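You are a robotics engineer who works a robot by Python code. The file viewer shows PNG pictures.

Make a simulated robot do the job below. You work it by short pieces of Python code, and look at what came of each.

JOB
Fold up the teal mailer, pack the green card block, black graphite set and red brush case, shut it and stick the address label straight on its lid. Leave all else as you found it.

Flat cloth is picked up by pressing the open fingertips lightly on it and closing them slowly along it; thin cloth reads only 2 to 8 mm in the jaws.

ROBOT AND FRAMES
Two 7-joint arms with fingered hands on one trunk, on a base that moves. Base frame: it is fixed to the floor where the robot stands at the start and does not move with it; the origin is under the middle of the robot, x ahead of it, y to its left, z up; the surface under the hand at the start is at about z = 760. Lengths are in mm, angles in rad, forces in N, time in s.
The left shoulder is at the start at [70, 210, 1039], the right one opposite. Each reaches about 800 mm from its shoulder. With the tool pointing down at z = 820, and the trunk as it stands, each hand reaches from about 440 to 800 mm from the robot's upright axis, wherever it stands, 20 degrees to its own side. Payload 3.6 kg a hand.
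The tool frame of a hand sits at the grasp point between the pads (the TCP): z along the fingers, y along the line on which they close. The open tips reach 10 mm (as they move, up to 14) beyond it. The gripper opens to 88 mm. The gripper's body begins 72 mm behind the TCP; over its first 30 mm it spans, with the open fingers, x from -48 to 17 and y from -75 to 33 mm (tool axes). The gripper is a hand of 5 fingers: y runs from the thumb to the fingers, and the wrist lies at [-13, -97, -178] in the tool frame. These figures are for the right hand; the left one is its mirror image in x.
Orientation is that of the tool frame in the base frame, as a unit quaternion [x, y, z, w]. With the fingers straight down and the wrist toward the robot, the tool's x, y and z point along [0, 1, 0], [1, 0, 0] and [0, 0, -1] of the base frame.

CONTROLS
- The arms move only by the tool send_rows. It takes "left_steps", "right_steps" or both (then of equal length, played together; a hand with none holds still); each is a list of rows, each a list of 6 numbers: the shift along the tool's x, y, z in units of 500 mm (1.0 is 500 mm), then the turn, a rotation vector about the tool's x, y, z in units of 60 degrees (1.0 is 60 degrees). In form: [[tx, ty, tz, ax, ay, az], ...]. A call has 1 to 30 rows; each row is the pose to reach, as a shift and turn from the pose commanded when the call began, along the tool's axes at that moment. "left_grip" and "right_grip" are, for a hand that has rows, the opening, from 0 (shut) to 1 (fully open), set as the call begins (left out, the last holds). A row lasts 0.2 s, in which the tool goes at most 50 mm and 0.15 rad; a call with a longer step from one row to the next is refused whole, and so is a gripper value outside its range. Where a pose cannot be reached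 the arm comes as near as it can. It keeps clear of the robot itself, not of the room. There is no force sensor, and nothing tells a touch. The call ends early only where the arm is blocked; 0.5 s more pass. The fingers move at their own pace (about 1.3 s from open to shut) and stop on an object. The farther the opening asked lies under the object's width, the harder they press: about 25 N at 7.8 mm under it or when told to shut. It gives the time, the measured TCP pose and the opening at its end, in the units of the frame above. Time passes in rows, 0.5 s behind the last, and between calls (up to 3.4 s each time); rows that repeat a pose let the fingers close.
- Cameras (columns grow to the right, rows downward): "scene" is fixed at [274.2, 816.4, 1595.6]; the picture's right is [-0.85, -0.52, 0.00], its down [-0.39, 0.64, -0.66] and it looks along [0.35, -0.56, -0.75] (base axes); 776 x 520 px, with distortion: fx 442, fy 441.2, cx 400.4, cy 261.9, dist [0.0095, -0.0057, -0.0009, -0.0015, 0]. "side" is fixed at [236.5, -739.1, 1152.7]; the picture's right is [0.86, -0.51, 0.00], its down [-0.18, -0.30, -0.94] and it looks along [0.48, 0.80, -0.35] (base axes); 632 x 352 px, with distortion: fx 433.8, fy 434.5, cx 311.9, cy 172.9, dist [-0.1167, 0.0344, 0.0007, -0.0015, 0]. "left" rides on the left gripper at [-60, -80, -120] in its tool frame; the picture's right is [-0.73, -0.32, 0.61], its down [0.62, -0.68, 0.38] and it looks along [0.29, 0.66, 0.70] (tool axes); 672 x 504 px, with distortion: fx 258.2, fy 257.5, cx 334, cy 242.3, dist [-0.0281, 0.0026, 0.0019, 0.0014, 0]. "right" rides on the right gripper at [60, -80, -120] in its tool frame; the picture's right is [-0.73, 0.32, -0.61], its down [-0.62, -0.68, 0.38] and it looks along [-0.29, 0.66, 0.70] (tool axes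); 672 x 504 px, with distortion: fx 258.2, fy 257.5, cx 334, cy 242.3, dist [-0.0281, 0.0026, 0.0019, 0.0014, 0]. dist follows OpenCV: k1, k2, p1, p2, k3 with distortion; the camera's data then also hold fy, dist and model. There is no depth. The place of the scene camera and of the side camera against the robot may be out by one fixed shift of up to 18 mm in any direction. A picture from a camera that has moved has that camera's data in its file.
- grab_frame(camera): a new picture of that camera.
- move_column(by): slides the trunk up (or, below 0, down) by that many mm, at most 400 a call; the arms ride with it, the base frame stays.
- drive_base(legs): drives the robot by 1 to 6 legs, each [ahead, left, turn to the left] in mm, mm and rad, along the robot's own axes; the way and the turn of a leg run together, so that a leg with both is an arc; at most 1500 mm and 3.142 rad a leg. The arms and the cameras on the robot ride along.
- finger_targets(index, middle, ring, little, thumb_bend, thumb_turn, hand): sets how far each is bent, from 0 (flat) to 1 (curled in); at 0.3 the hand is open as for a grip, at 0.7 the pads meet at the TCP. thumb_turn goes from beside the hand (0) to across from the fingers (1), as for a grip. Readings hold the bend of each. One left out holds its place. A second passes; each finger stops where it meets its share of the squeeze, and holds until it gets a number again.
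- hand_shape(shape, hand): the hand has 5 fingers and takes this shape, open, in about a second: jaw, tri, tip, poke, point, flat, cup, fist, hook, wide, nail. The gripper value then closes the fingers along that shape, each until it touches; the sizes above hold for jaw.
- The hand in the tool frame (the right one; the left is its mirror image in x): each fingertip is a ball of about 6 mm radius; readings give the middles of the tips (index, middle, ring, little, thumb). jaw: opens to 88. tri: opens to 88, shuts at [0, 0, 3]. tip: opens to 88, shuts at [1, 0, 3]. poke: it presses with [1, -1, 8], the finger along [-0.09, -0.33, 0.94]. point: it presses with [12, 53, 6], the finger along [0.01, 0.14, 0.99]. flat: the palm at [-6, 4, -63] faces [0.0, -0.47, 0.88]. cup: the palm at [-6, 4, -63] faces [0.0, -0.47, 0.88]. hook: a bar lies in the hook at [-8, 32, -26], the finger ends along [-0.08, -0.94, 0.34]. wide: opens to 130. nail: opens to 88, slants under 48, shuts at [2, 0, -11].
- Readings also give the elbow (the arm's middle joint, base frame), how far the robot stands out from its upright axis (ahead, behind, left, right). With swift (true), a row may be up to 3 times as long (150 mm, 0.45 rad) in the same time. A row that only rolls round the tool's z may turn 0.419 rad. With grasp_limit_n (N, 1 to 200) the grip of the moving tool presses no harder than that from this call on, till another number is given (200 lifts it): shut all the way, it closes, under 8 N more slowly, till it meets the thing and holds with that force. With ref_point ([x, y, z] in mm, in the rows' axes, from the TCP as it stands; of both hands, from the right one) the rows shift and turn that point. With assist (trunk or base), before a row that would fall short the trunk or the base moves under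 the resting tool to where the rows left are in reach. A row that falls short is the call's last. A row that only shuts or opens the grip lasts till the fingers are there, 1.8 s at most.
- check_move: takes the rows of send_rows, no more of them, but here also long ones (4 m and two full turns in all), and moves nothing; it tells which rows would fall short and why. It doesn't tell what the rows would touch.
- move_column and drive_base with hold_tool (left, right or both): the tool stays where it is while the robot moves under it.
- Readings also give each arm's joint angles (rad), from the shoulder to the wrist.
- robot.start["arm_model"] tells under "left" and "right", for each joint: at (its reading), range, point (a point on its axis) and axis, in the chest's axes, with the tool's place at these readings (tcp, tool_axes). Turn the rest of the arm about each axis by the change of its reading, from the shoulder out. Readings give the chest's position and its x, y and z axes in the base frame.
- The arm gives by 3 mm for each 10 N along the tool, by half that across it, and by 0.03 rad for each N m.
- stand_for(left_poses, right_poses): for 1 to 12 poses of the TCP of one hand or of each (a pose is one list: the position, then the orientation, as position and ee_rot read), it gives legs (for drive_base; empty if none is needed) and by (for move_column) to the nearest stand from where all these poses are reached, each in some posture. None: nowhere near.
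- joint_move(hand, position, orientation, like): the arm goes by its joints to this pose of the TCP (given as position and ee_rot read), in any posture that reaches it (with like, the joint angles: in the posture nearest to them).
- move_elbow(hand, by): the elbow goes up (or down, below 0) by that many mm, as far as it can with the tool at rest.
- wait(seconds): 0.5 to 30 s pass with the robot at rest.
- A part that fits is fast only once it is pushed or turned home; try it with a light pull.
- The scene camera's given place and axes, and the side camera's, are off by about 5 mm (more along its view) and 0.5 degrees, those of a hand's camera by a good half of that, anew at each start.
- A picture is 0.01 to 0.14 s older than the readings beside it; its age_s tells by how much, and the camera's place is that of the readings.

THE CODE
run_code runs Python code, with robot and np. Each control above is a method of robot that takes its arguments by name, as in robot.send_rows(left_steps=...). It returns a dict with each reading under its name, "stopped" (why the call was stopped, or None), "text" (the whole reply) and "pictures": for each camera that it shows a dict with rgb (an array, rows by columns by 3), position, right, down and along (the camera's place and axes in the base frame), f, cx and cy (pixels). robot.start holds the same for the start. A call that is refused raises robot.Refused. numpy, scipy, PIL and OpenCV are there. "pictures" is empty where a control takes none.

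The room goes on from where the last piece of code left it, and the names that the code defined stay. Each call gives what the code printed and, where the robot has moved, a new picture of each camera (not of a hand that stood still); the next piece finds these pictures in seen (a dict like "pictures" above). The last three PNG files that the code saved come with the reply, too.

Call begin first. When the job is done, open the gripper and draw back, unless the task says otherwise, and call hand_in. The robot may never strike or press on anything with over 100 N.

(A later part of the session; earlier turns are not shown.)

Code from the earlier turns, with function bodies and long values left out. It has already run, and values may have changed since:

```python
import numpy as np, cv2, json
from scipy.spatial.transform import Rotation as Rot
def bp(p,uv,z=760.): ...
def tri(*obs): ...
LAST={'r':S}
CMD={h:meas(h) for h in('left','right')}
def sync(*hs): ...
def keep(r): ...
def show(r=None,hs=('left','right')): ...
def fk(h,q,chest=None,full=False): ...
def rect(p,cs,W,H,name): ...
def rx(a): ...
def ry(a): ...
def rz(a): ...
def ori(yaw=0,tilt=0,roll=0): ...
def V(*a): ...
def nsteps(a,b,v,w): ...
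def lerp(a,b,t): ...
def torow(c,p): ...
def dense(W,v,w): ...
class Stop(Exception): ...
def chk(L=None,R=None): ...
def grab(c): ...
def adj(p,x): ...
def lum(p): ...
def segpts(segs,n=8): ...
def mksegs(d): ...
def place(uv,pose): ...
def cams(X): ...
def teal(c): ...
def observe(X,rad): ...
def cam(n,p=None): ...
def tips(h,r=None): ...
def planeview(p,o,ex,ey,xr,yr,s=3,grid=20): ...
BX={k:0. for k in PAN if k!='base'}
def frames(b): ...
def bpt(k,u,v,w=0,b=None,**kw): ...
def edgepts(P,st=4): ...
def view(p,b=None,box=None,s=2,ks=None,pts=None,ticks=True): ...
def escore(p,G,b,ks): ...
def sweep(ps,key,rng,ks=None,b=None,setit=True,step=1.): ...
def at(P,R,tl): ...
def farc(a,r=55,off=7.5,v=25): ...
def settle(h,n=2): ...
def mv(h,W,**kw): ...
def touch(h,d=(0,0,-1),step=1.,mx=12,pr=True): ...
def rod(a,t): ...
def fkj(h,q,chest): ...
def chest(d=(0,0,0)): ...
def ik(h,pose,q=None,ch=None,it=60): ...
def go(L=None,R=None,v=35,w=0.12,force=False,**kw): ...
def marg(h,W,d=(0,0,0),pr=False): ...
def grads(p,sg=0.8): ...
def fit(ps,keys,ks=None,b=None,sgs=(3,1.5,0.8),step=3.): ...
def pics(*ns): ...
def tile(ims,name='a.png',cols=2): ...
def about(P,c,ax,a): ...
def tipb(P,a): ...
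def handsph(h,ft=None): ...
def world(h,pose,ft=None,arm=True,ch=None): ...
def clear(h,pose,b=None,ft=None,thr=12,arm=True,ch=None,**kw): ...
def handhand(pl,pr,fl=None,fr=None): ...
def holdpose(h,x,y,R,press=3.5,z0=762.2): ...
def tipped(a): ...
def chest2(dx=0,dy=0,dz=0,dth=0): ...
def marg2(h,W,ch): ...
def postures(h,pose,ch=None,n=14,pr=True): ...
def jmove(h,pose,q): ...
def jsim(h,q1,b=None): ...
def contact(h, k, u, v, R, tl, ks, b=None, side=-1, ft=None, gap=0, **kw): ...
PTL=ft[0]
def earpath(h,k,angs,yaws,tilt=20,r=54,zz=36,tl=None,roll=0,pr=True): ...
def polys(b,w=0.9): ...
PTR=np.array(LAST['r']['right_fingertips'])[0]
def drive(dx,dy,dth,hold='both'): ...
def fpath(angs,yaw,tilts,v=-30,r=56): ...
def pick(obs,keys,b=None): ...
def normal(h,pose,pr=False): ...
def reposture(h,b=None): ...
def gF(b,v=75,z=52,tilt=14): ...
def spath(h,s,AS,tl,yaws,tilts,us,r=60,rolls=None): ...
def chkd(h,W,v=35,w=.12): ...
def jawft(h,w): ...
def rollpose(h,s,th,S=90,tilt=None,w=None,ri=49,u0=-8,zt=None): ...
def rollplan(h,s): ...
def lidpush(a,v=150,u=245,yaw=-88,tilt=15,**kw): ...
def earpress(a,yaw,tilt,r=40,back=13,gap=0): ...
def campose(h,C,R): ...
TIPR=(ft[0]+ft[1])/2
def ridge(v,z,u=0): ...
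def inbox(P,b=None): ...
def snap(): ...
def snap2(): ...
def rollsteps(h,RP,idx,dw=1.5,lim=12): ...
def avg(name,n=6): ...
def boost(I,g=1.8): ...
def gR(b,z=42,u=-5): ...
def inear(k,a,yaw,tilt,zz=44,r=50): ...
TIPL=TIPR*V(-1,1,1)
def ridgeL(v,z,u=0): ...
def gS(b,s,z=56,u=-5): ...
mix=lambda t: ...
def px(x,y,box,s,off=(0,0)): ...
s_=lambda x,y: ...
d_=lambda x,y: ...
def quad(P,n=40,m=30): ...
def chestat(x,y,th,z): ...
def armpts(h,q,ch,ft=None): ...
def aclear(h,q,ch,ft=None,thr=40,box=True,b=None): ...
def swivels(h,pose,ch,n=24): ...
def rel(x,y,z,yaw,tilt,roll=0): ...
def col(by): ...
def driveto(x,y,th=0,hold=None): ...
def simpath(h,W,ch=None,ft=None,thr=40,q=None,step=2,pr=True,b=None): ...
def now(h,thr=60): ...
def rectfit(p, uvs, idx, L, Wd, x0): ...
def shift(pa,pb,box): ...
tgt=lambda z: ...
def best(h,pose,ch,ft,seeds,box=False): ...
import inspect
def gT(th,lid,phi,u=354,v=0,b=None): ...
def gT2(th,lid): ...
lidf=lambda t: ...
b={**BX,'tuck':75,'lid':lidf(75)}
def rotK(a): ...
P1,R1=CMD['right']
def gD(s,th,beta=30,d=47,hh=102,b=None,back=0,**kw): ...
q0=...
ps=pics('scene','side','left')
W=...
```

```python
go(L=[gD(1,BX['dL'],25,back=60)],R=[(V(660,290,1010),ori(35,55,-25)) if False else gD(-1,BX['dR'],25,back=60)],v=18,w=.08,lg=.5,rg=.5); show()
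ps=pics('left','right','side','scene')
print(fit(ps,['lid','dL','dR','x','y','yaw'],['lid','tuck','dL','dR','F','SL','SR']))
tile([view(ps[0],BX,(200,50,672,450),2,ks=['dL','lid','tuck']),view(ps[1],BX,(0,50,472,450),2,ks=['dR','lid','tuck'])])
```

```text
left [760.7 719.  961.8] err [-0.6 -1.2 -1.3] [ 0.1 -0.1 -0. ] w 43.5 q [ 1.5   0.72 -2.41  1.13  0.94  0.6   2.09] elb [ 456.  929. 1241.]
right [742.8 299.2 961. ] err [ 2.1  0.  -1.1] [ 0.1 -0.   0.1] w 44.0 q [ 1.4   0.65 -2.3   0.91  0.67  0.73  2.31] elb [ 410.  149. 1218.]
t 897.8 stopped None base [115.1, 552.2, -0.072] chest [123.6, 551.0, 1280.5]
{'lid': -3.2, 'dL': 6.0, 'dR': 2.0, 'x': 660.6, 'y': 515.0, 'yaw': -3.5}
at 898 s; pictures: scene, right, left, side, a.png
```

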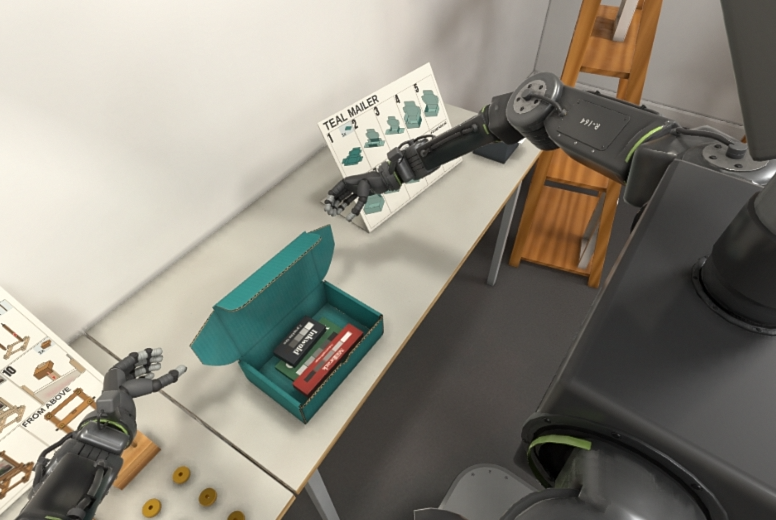

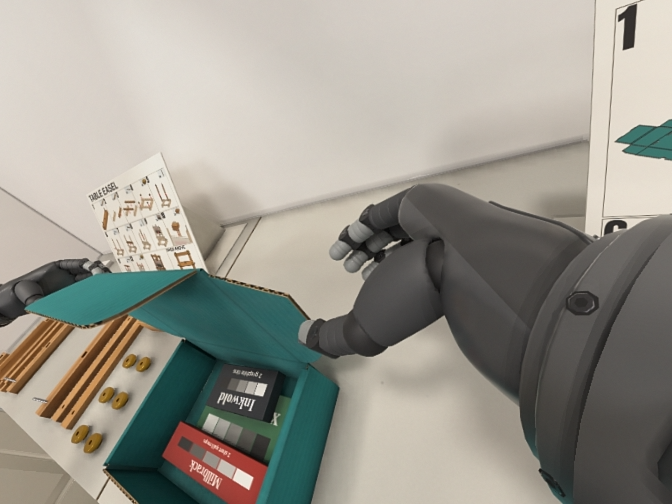

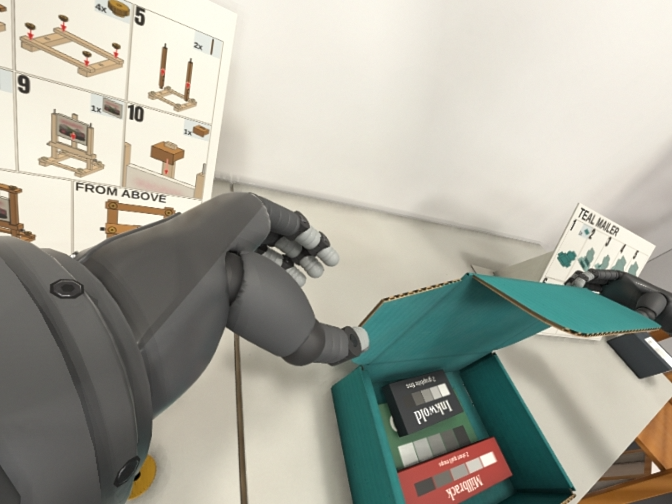

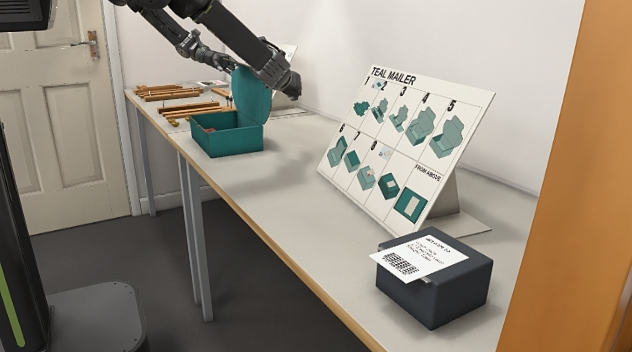

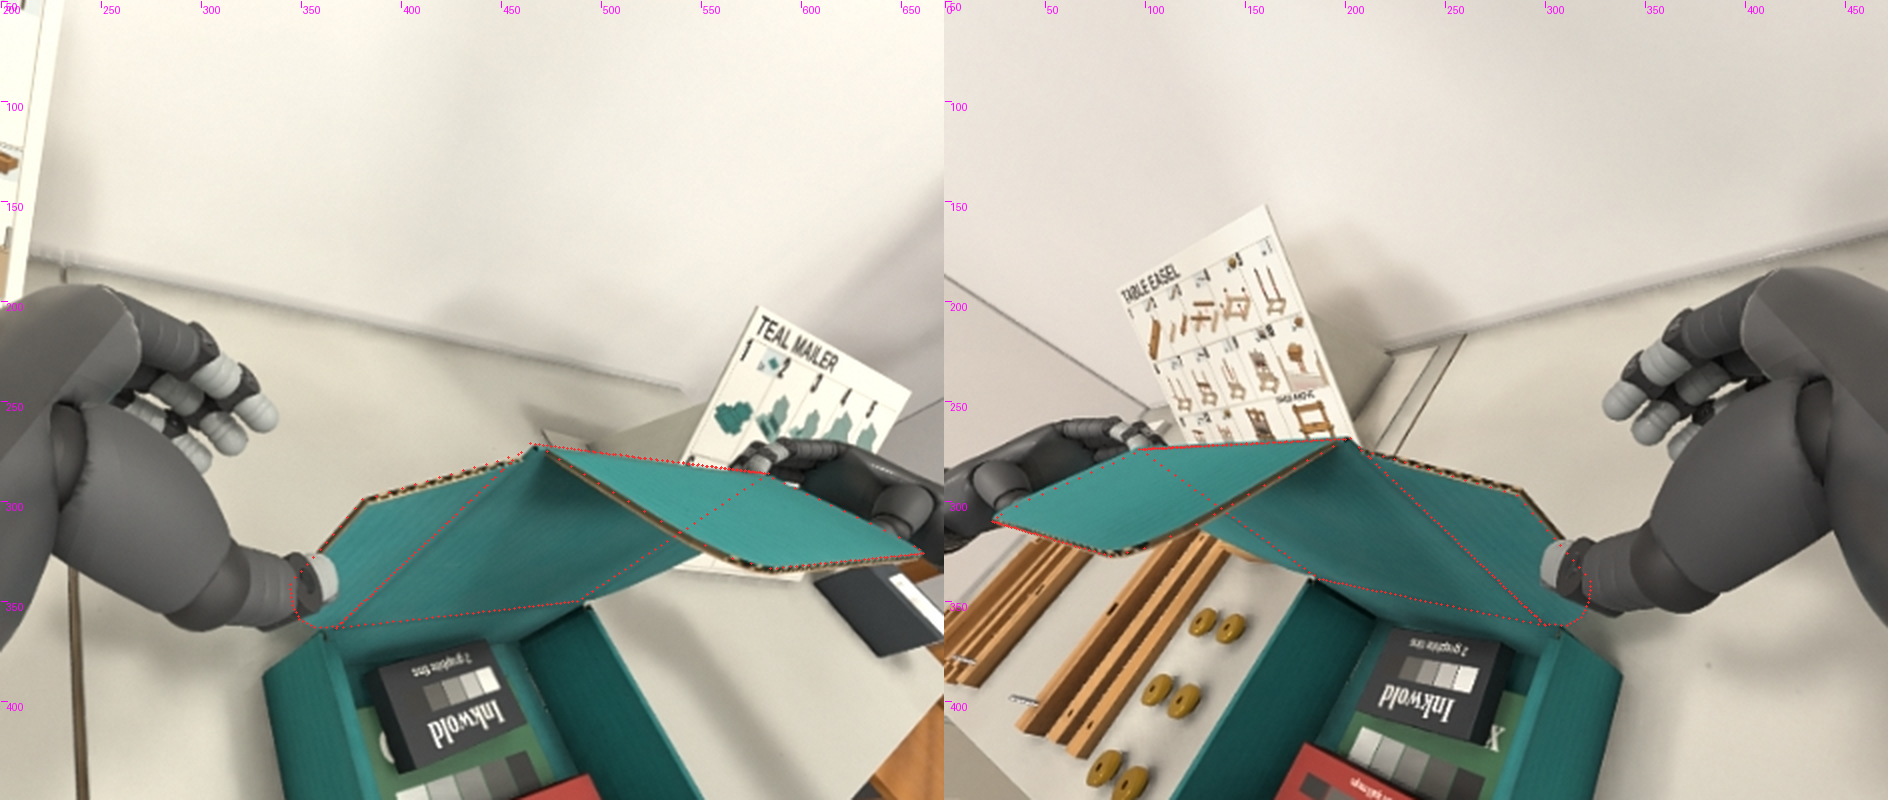

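```python
go(L=[gD(1,BX['dL'],25)],R=[gD(-1,BX['dR'],25)],v=12)
go(L=[CMD['left']]*5,R=[CMD['right']]*5,lg=0,rg=0,lim=10); show()
ts=range(10,41,5)
go(L=[gD(1,t,25) for t in ts],R=[gD(-1,t,25) for t in ts],v=10,w=.07); show()
ps=pics('left','right','side','scene'); b={**BX,'dL':40,'dR':40}
print(fit(ps,['lid','dL','dR','x','y','yaw'],['lid','tuck','dL','dR','F','SL','SR'],b=b))
tile([view(ps[0],b,(200,50,672,450),2,ks=['dL','lid','tuck']),view(ps[1],b,(0,50,472,450),2,ks=['dR','lid','tuck'])])
```

```text
left [755.1 664.6 935.8] err [-1.8 -1.  -1.7] [ 0.2  0.3 -0.1] w 0.1 q [ 1.35  0.7  -2.15  1.18  0.92  0.41  1.97] elb [ 456.  919. 1206.]
right [740.2 353.2 935.3] err [-0.9 -0.1 -1.9] [-0.1  0.2  0.2] w 0.0 q [ 1.31  0.65 -2.1   1.04  0.63  0.51  2.23] elb [ 409.  153. 1193.]
t 902.2 stopped None base [115.1, 552.2, -0.072] chest [121.6, 551.2, 1277.4]
left [728.6 657.3 939.4] err [-2.5  0.9 -0.6] [0.  0.1 0.1] w 0.1 q [ 0.2   0.4  -0.39  1.7   0.08 -0.64  1.72] elb [ 294.  860. 1004.]
right [712.9 363.  940.3] err [-0.4 -3.   0.3] [-0.2  0.   0.1] w 0.8 q [ 0.28  0.5  -0.55  1.67  0.04 -0.61  1.91] elb [ 266.  195. 1024.]
t 905.7 stopped None base [115.1, 552.2, -0.072] chest [121.2, 550.6, 1280.8]
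{'lid': -6.3, 'dL': 43.3, 'dR': 32.0, 'x': 652.2, 'y': 517.0, 'yaw': -3.7}
at 906 s; pictures: scene, right, left, side, a.png
```

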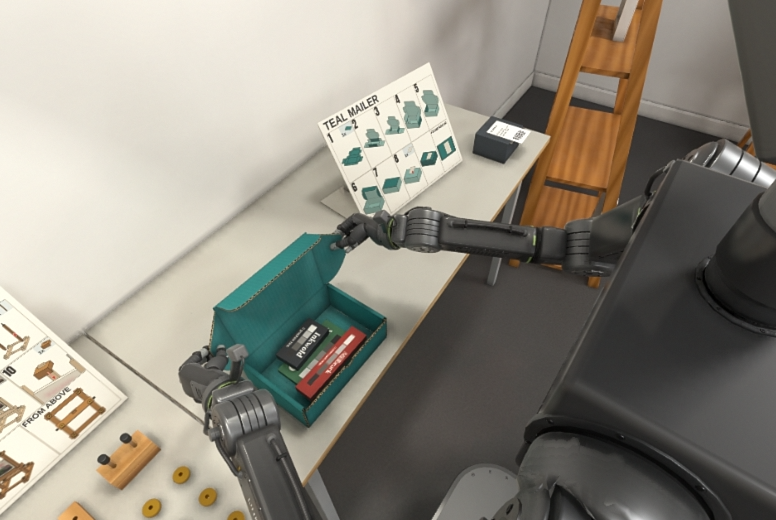

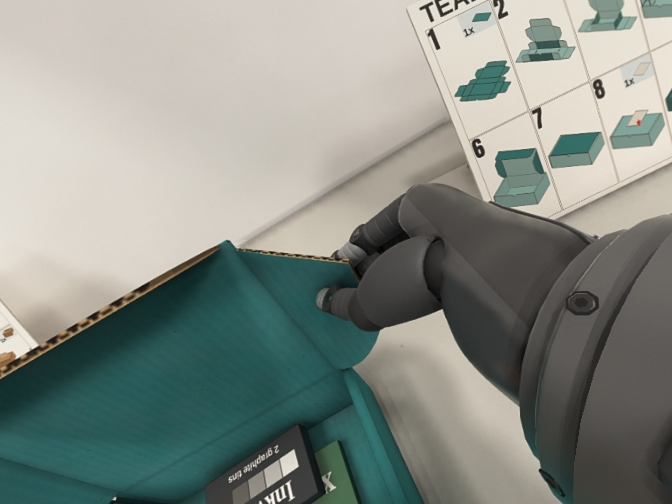

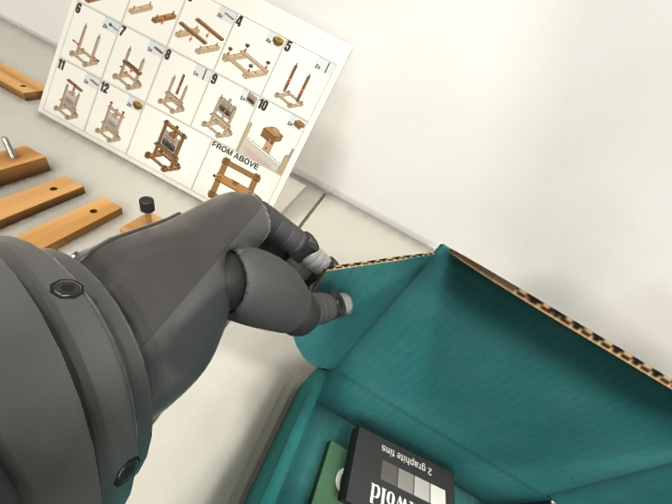

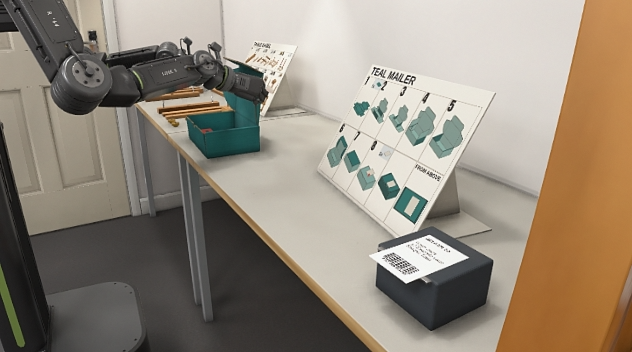

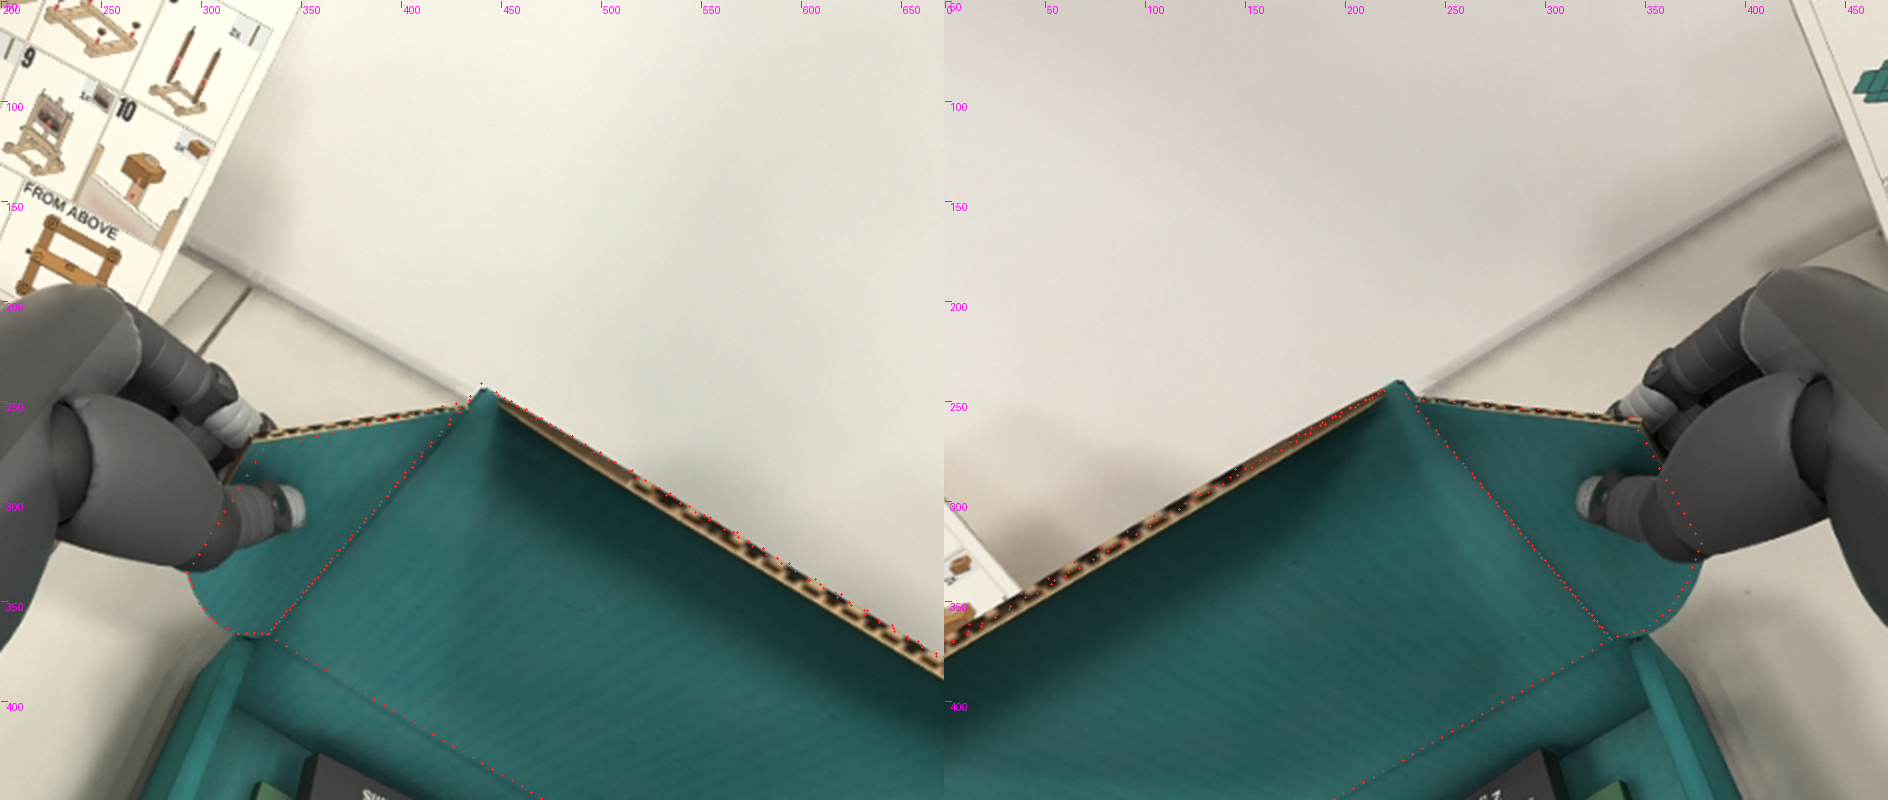

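```python
ts=[45,50,55,60,65,70,74]
WL=[gD(1,t,25) for t in ts]; WR=[gD(-1,t,25) for t in ts]
print(handhand(WL[-1],WR[-1]), chkd('left',WL), chkd('right',WR))
go(L=WL,R=WR,v=10,w=.06); show()
ps=pics('left','right','side','scene'); b.update(dL=70,dR=68)
print(fit(ps,['lid','dL','dR','x','y','yaw'],['lid','tuck','dL','dR','F','SL','SR'],b=b))
tile([view(ps[0],b,(200,50,672,450),2,ks=['dL','lid','tuck']),view(ps[1],b,(0,50,472,450),2,ks=['dR','lid','tuck'])])
```

```text
(60, 'wrist', 'wrist') every row is in reach every row is in reach
left [712.8 636.7 939.2] err [-2.   2.4 -2.3] [0.1 0.2 0. ] w 0.1 q [ 0.21  0.1  -0.53  1.67 -0.78 -1.18  2.34] elb [290. 767. 987.]
right [700.6 389.2 941.4] err [ 0.7 -0.7 -0.1] [-0.   0.1  0.1] w 0.1 q [ 0.23  0.12 -0.56  1.66 -0.75 -1.18  2.35] elb [266. 310. 987.]
t 909.1 stopped None base [115.1, 552.2, -0.072] chest [120.0, 550.5, 1280.5]
{'lid': -6.2, 'dL': 74.4, 'dR': 69.8, 'x': 652.7, 'y': 515.7, 'yaw': -3.3}
at 909 s; pictures: scene, right, left, side, a.png
```

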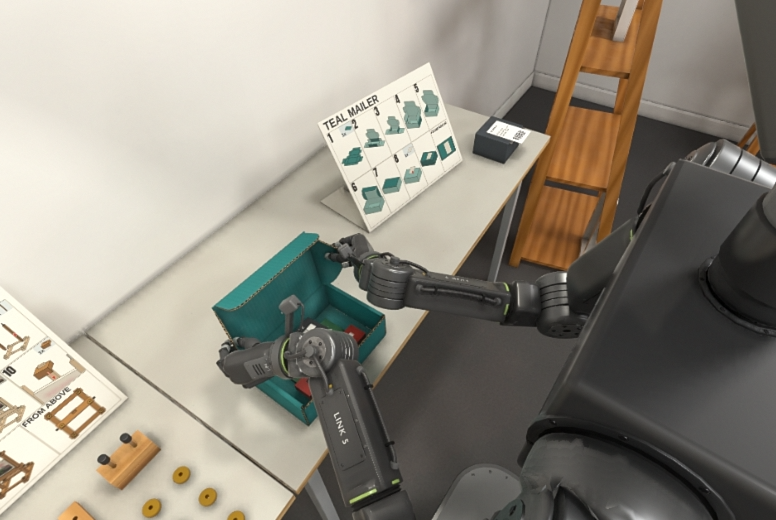

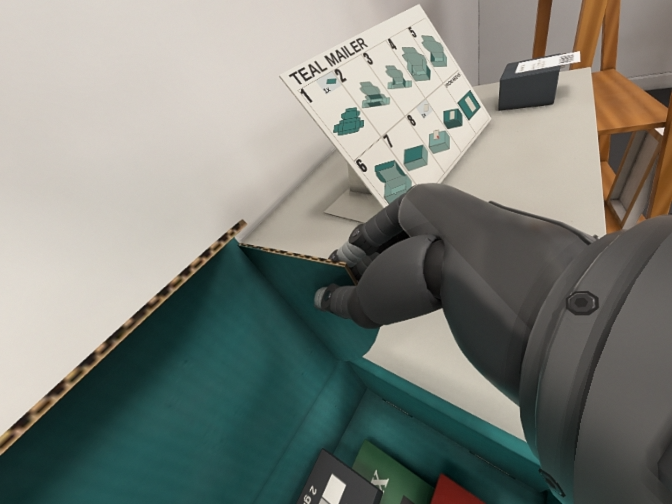

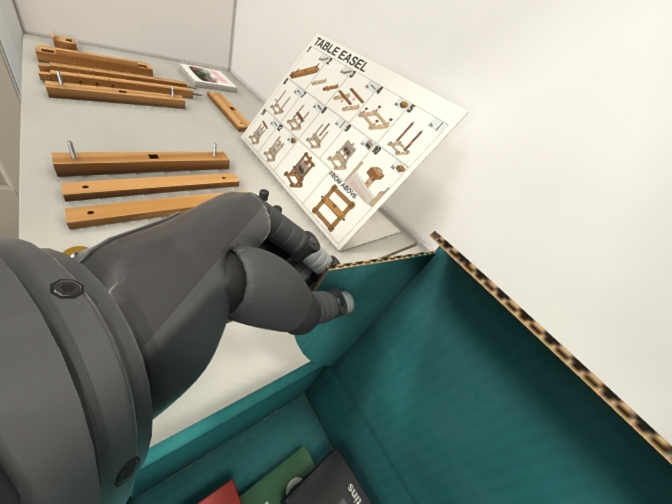

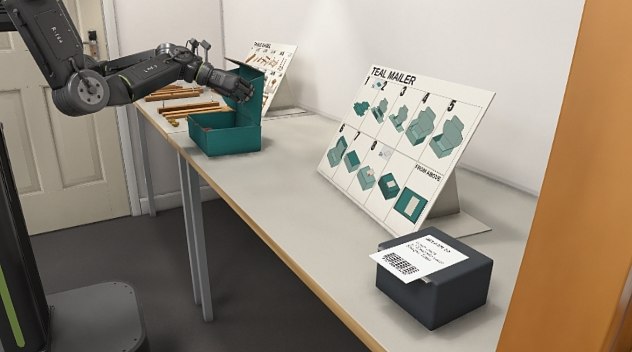

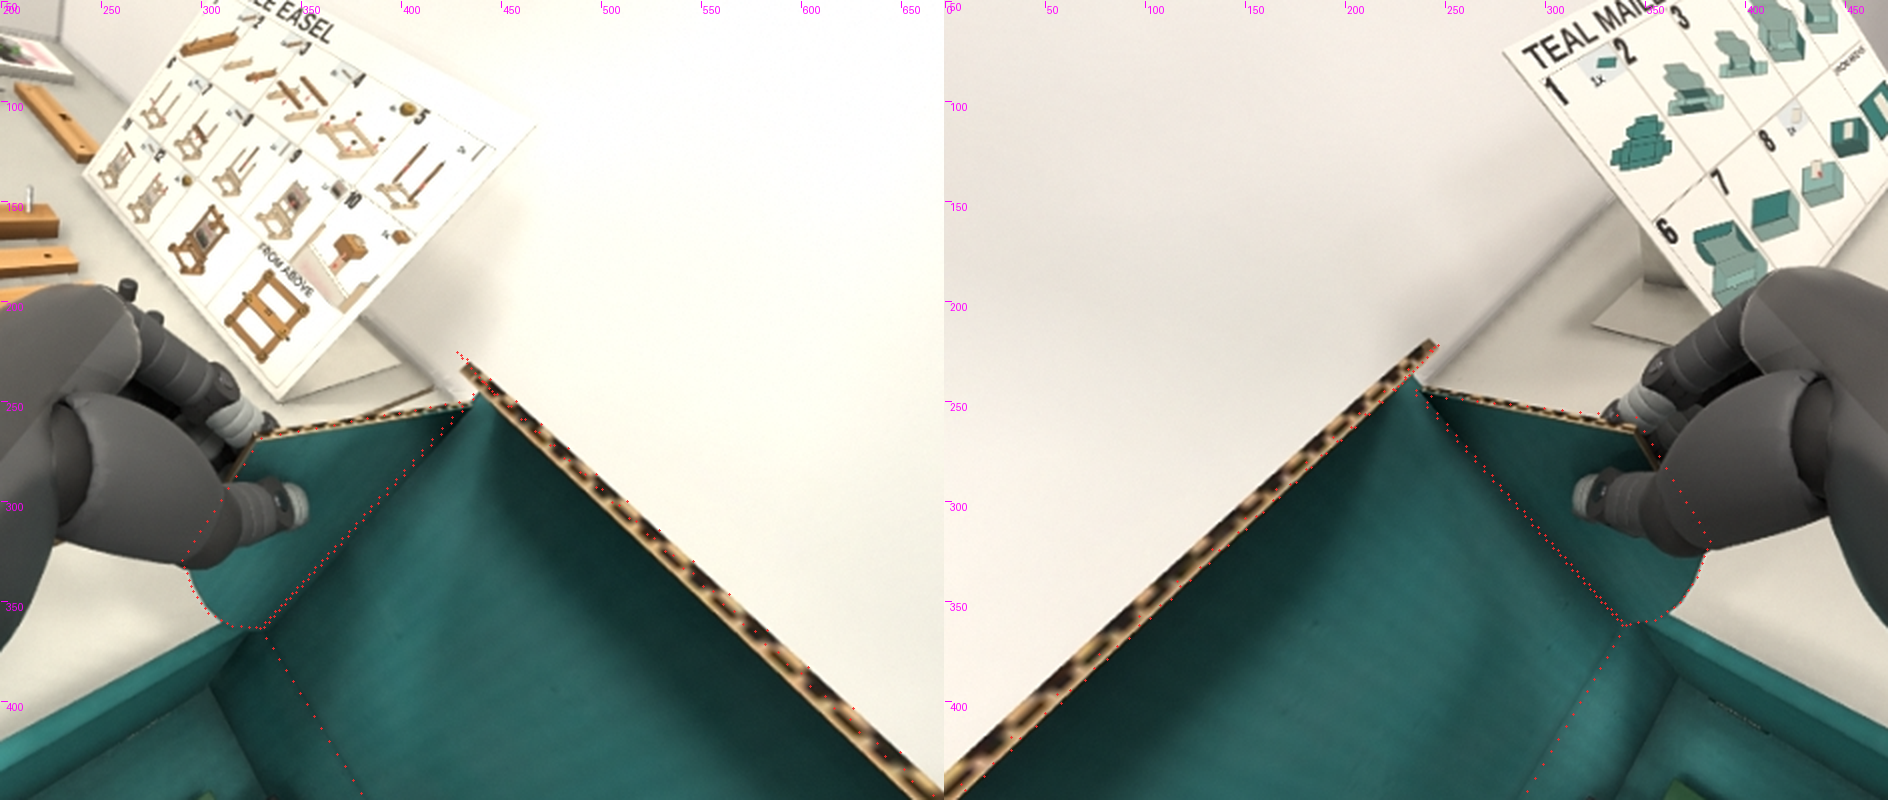

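```python
ts=[68,60,52,45]
go(L=[gD(1,t,25) for t in ts],R=[gD(-1,t,25) for t in ts],v=10,w=.07)
go(L=[CMD['left']]*4,R=[CMD['right']]*4,lg=.45,rg=.45)
go(L=[gD(1,42,25,back=70)],R=[gD(-1,42,25,back=70)],v=15); show()
ps=pics('left','right','side','scene'); b.update(dL=40,dR=36,lid=-4)
print(fit(ps,['lid','dL','dR','tuck','x','y','yaw'],['lid','tuck','dL','dR','F','SL','SR'],b=b))
tile([view(ps[0],b,(200,50,672,450),2,ks=['dL','lid','tuck','SL','TL']),view(ps[1],b,(0,50,472,450),2,ks=['dR','lid','tuck','SR','TR'])])
print(PTL,PTR,TIPL,TIPR)
```

```text
left [693.7 703.9 973.6] err [ 0.2 -1.  -0.2] [-0.   0.1  0.1] w 39.8 q [ 0.17  0.74 -0.52  1.93  0.02 -0.71  2.11] elb [ 282.  944. 1050.]
right [669.6 321.8 973.4] err [-0.4 -0.7 -0.4] [-0.2  0.2 -0.1] w 39.7 q [ 0.21  0.75 -0.56  1.92  0.03 -0.7   2.12] elb [ 232.  135. 1059.]
t 914.9 stopped None base [115.1, 552.2, -0.072] chest [121.4, 550.7, 1280.4]
{'lid': -4.3, 'dL': 42.1, 'dR': 39.5, 'tuck': 71.1, 'x': 652.9, 'y': 515.1, 'yaw': -3.4}
[-11.9  53.5   0.3] [11.9 53.3 -0.1] [ 2.45 27.65  3.9 ] [-2.45 27.65  3.9 ]
at 915 s; pictures: scene, right, left, side, a.png
```

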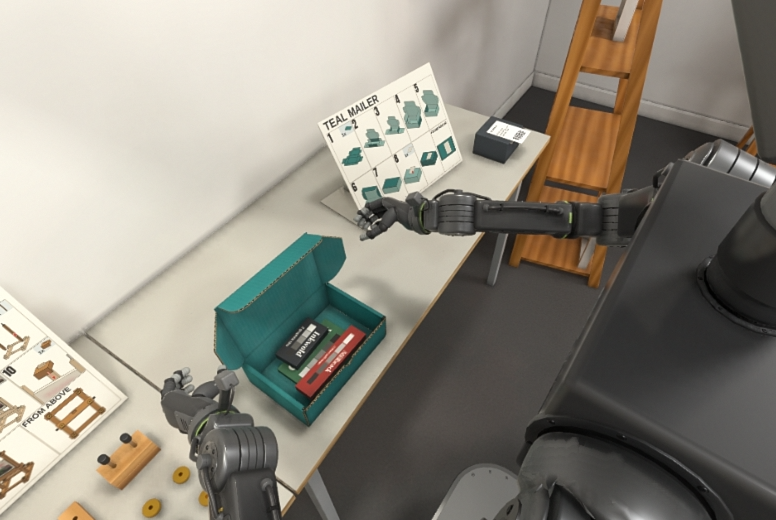

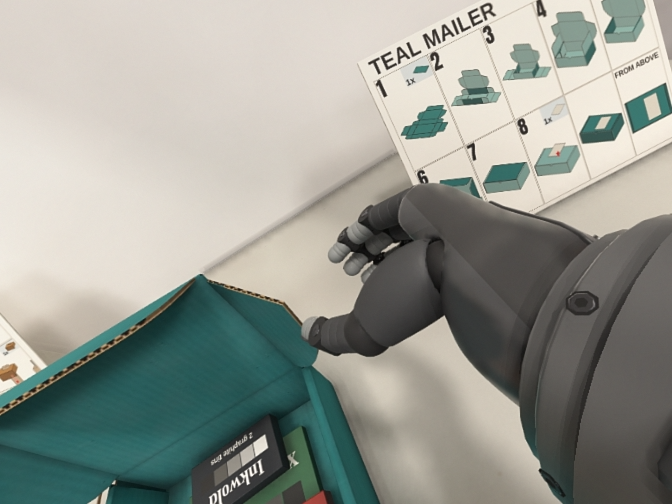

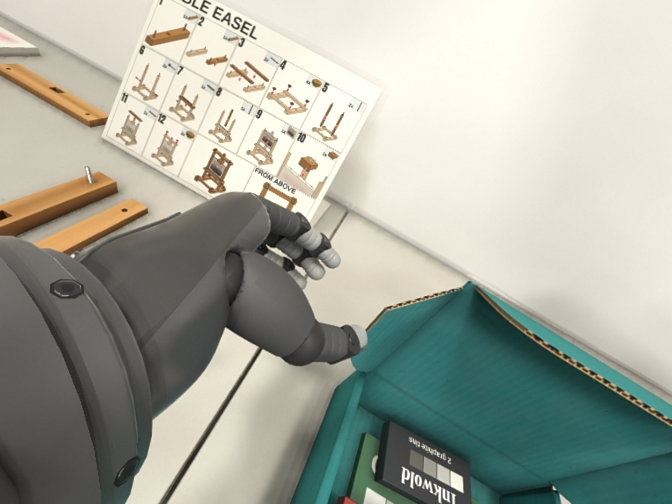

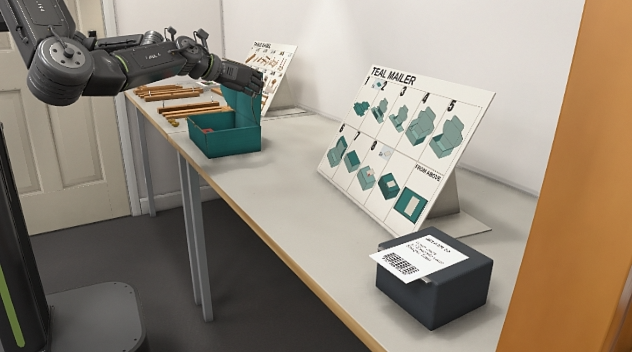

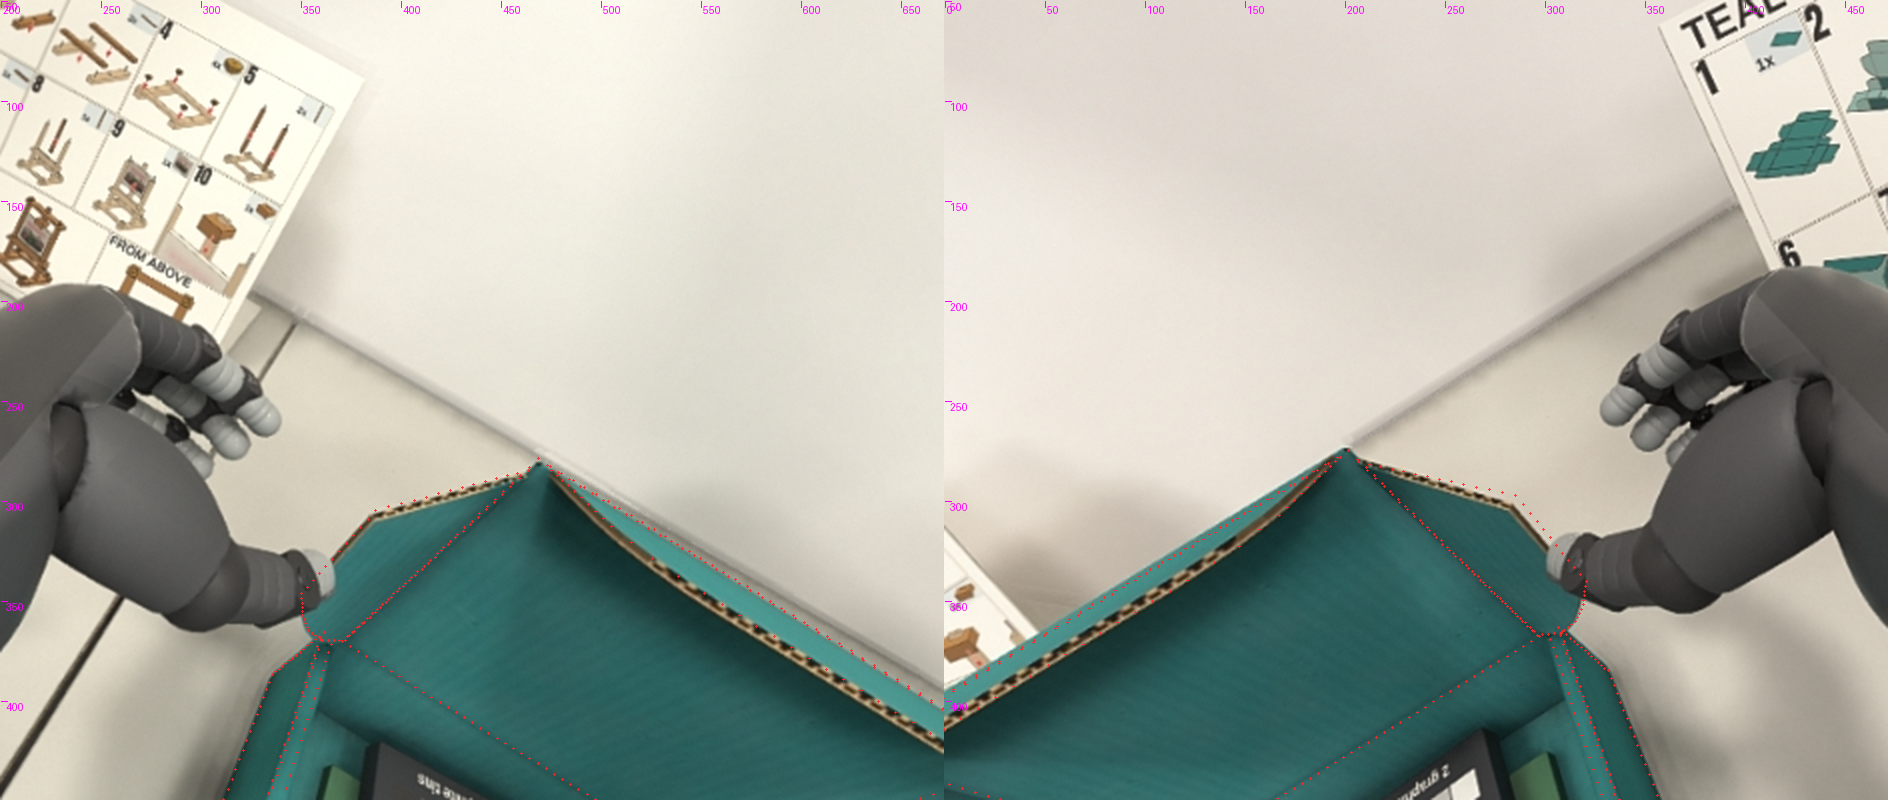

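```python
BX.update(b)
go(L=[CMD['left']]*2,R=[CMD['right']]*2,lg=1,rg=1)
keep(robot.hand_shape(shape='poke',hand='left')); keep(robot.hand_shape(shape='poke',hand='right'))
go(L=[CMD['left']]*3,R=[CMD['right']]*3)
for h in('left','right'): print(LAST['r'][h+'_shape'],LAST['r'][h+'_fingertips'],LAST['r'][h+'_bend'])
PK={h:V(*LAST['r'][h+'_fingertips'][0]) for h in('left','right')}
def oriS(s,beta,gam,b=None):
    z=V(0,-s*np.cos(np.radians(beta)),-np.sin(np.radians(beta))); y=V(1,0,0)
    return rz((b or BX)['yaw']+s*gam)*Rot.from_matrix(np.stack([np.cross(y,z),y,z],1))
def pD(s,th,lid,beta=35,gam=10,d=45,hh=103,off=0,b=None):
    k='dL' if s>0 else 'dR'; h='left' if s>0 else 'right'
    return at(bpt(k,152.5+hh,s*(109.5+d),-7.1-off,b=b,**{k:th,'lid':lid}),oriS(s,beta,gam,b),PK[h])
for beta,gam in((35,0),(35,15),(25,15),(45,15)):
    q=np.array(LAST['r']['left_joint angles']); r=[]; cl=[]
    for th,lid in((42,-4),(70,-4),(95,-4),(95,30),(95,62)):
        P=pD(1,th,lid,beta,gam); m,q,ps_=ik('left',P,q,it=60); r.append(round(float(m),2))
        cl.append({k:v for k,v in clear('left',P,thr=14,arm=False,dL=th,lid=lid).items() if k!='index:dL'})
    print(beta,gam,r,cl)
```

```text
poke [[-1.1, 0.8, 2.5], [8.4, -2.8, -39.5], [20.3, -6.8, -45.1], [31.2, -6.4, -52.2], [-4.0, -3.4, -33.8]] [0.71, 0.93, 0.95, 0.96, 1.0, 1.0]
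poke [[2.4, 1.8, 3.2], [-7.9, -3.8, -39.1], [-21.3, -6.2, -46.4], [-31.8, -7.0, -50.9], [5.6, -2.0, -33.9]] [0.71, 0.93, 0.95, 0.96, 1.0, 1.0]
35 0 [0.58, 0.68, 0.74, 0.92, 1.03] [{'thumb:dL': 12}, {}, {}, {}, {'index:TL': 6, 'index:IL': 6, 'index:SL': 9, 'index:eFL': 13}]
35 15 [0.98, 0.9, 0.87, 0.77, 0.88] [{'thumb:dL': 8}, {}, {}, {}, {'index:TL': 6, 'index:IL': 6, 'index:SL': 9, 'index:eFL': 13}]
25 15 [1.06, 0.98, 0.94, 0.85, 0.99] [{'thumb:dL': 12}, {}, {}, {}, {'index:TL': 6, 'index:IL': 6, 'index:SL': 9, 'index:eFL': 13}]
45 15 [0.93, 0.85, 0.82, 0.71, 0.8] [{'thumb:dL': 6}, {'thumb:dL': 14}, {}, {'thumb:tuck': 13}, {'index:TL': 6, 'index:IL': 6, 'thumb:tuck': 9, 'index:SL': 9, 'index:eFL': 13}]
at 924 s; pictures: scene, right, left, side
```

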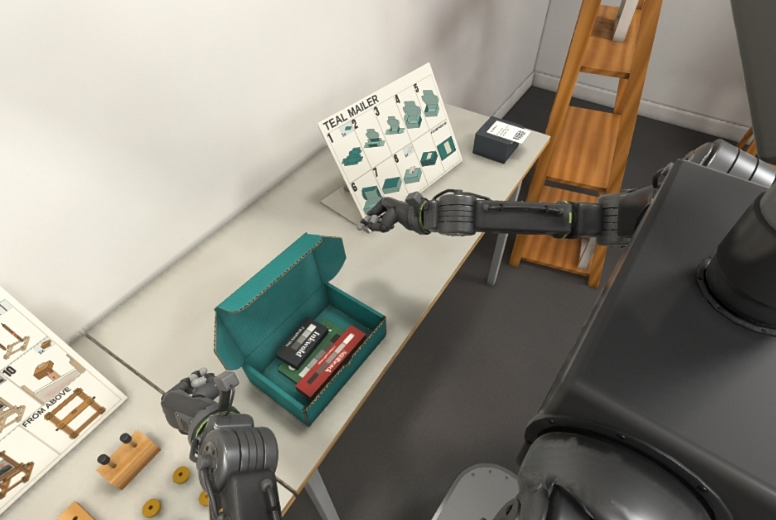

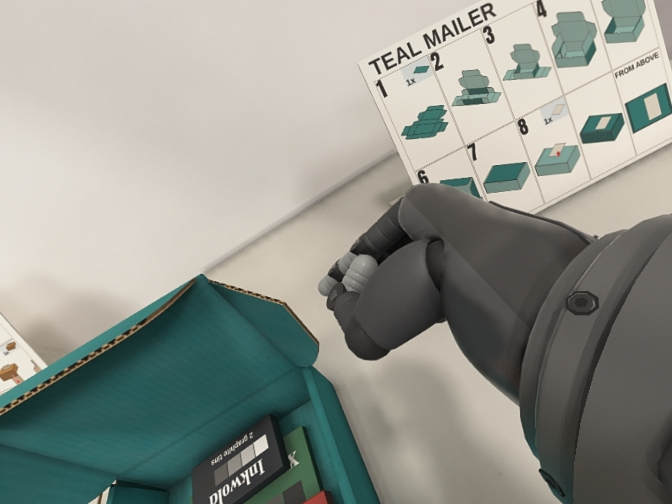

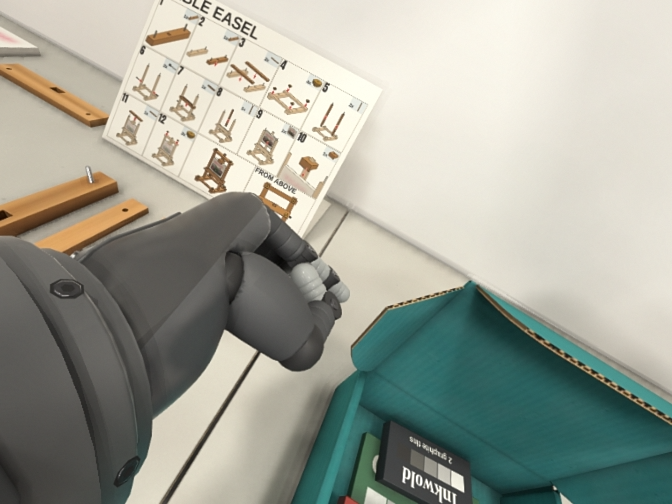

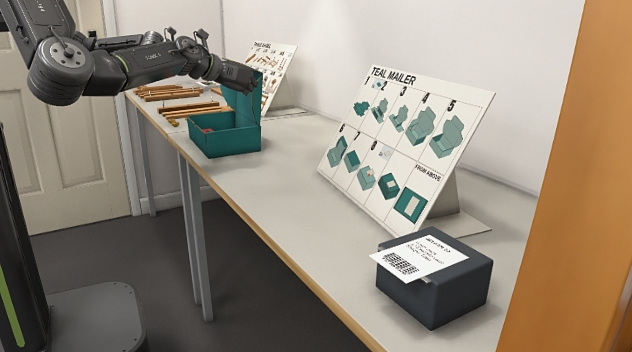

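```python
B_,G_=25,5
WW={}
for h,s in(('left',1),('right',-1)):
    P=pD(s,42,-4,B_,G_,off=18); WW[h]=[(P[0]+V(-8,s*35,15),P[1]),P]
    simpath(h,WW[h],thr=20,step=1); print(chkd(h,WW[h]))
go(L=WW['left'],R=WW['right'],v=14,w=.08); show()
ts=[42,50,58,66,74,82,89,95]
go(L=[pD(1,t,-4,B_,G_) for t in ts],R=[pD(-1,t,-4,B_,G_) for t in ts],v=7); show()
ps=pics('left','right','side','scene'); b={**BX,'dL':95,'dR':95}
print(fit(ps,['lid','dL','dR','x','y','yaw'],['lid','tuck','dL','dR','F','SL','SR'],b=b))
tile([view(ps[0],b,(200,100,672,504),2,ks=['dL','lid','tuck','SL','TL']),view(ps[1],b,(0,100,472,504),2,ks=['dR','lid','tuck','SR','TR'])])
```

```text
min margin 0.66 {'box': ('index', 18, [743.0, 672.0, 939.0])} end q [ 1.09  0.79 -1.74  1.21  0.53  0.35  2.05] elb [ 424.  940. 1168.]
every row is in reach
min margin 0.68 {'box': ('index', 16, [723.0, 347.0, 938.0])} end q [ 1.11  0.77 -1.76  1.17  0.49  0.38  2.09] elb [ 372.  129. 1168.]
every row is in reach
left [741.2 673.1 938.5] err [-2.2  0.7 -0.7] [-0.   0.3  0. ] w 0.0 q [ 1.1   0.82 -1.75  1.24  0.57  0.34  2.01] elb [ 420.  947. 1170.]
right [724.1 347.2 936.7] err [ 1.1  0.1 -1.6] [ 0.2 -0.2 -0. ] w 0.0 q [ 1.13  0.78 -1.79  1.19  0.57  0.39  2.03] elb [ 372.  127. 1171.]
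t 927.4 stopped None base [115.1, 552.2, -0.072] chest [122.0, 551.4, 1280.6]
left [704.1 626.6 941.4] err [-2.8 -0.8 -1.7] [-0.   0.2  0.2] w 0.0 q [ 0.92  0.84 -1.5   1.46  0.62  0.13  1.81] elb [ 395.  950. 1143.]
right [693.  394.3 940.7] err [ 0.9 -1.8 -1.5] [ 0.1 -0.1 -0.1] w 0.0 q [ 0.98  0.82 -1.58  1.43  0.62  0.17  1.84] elb [ 349.  117. 1153.]
t 929.9 stopped None base [115.1, 552.2, -0.072] chest [122.2, 551.3, 1280.6]
{'lid': -0.3, 'dL': 96.8, 'dR': 94.2, 'x': 650.3, 'y': 517.7, 'yaw': -3.3}
at 930 s; pictures: scene, right, left, side, a.png
```

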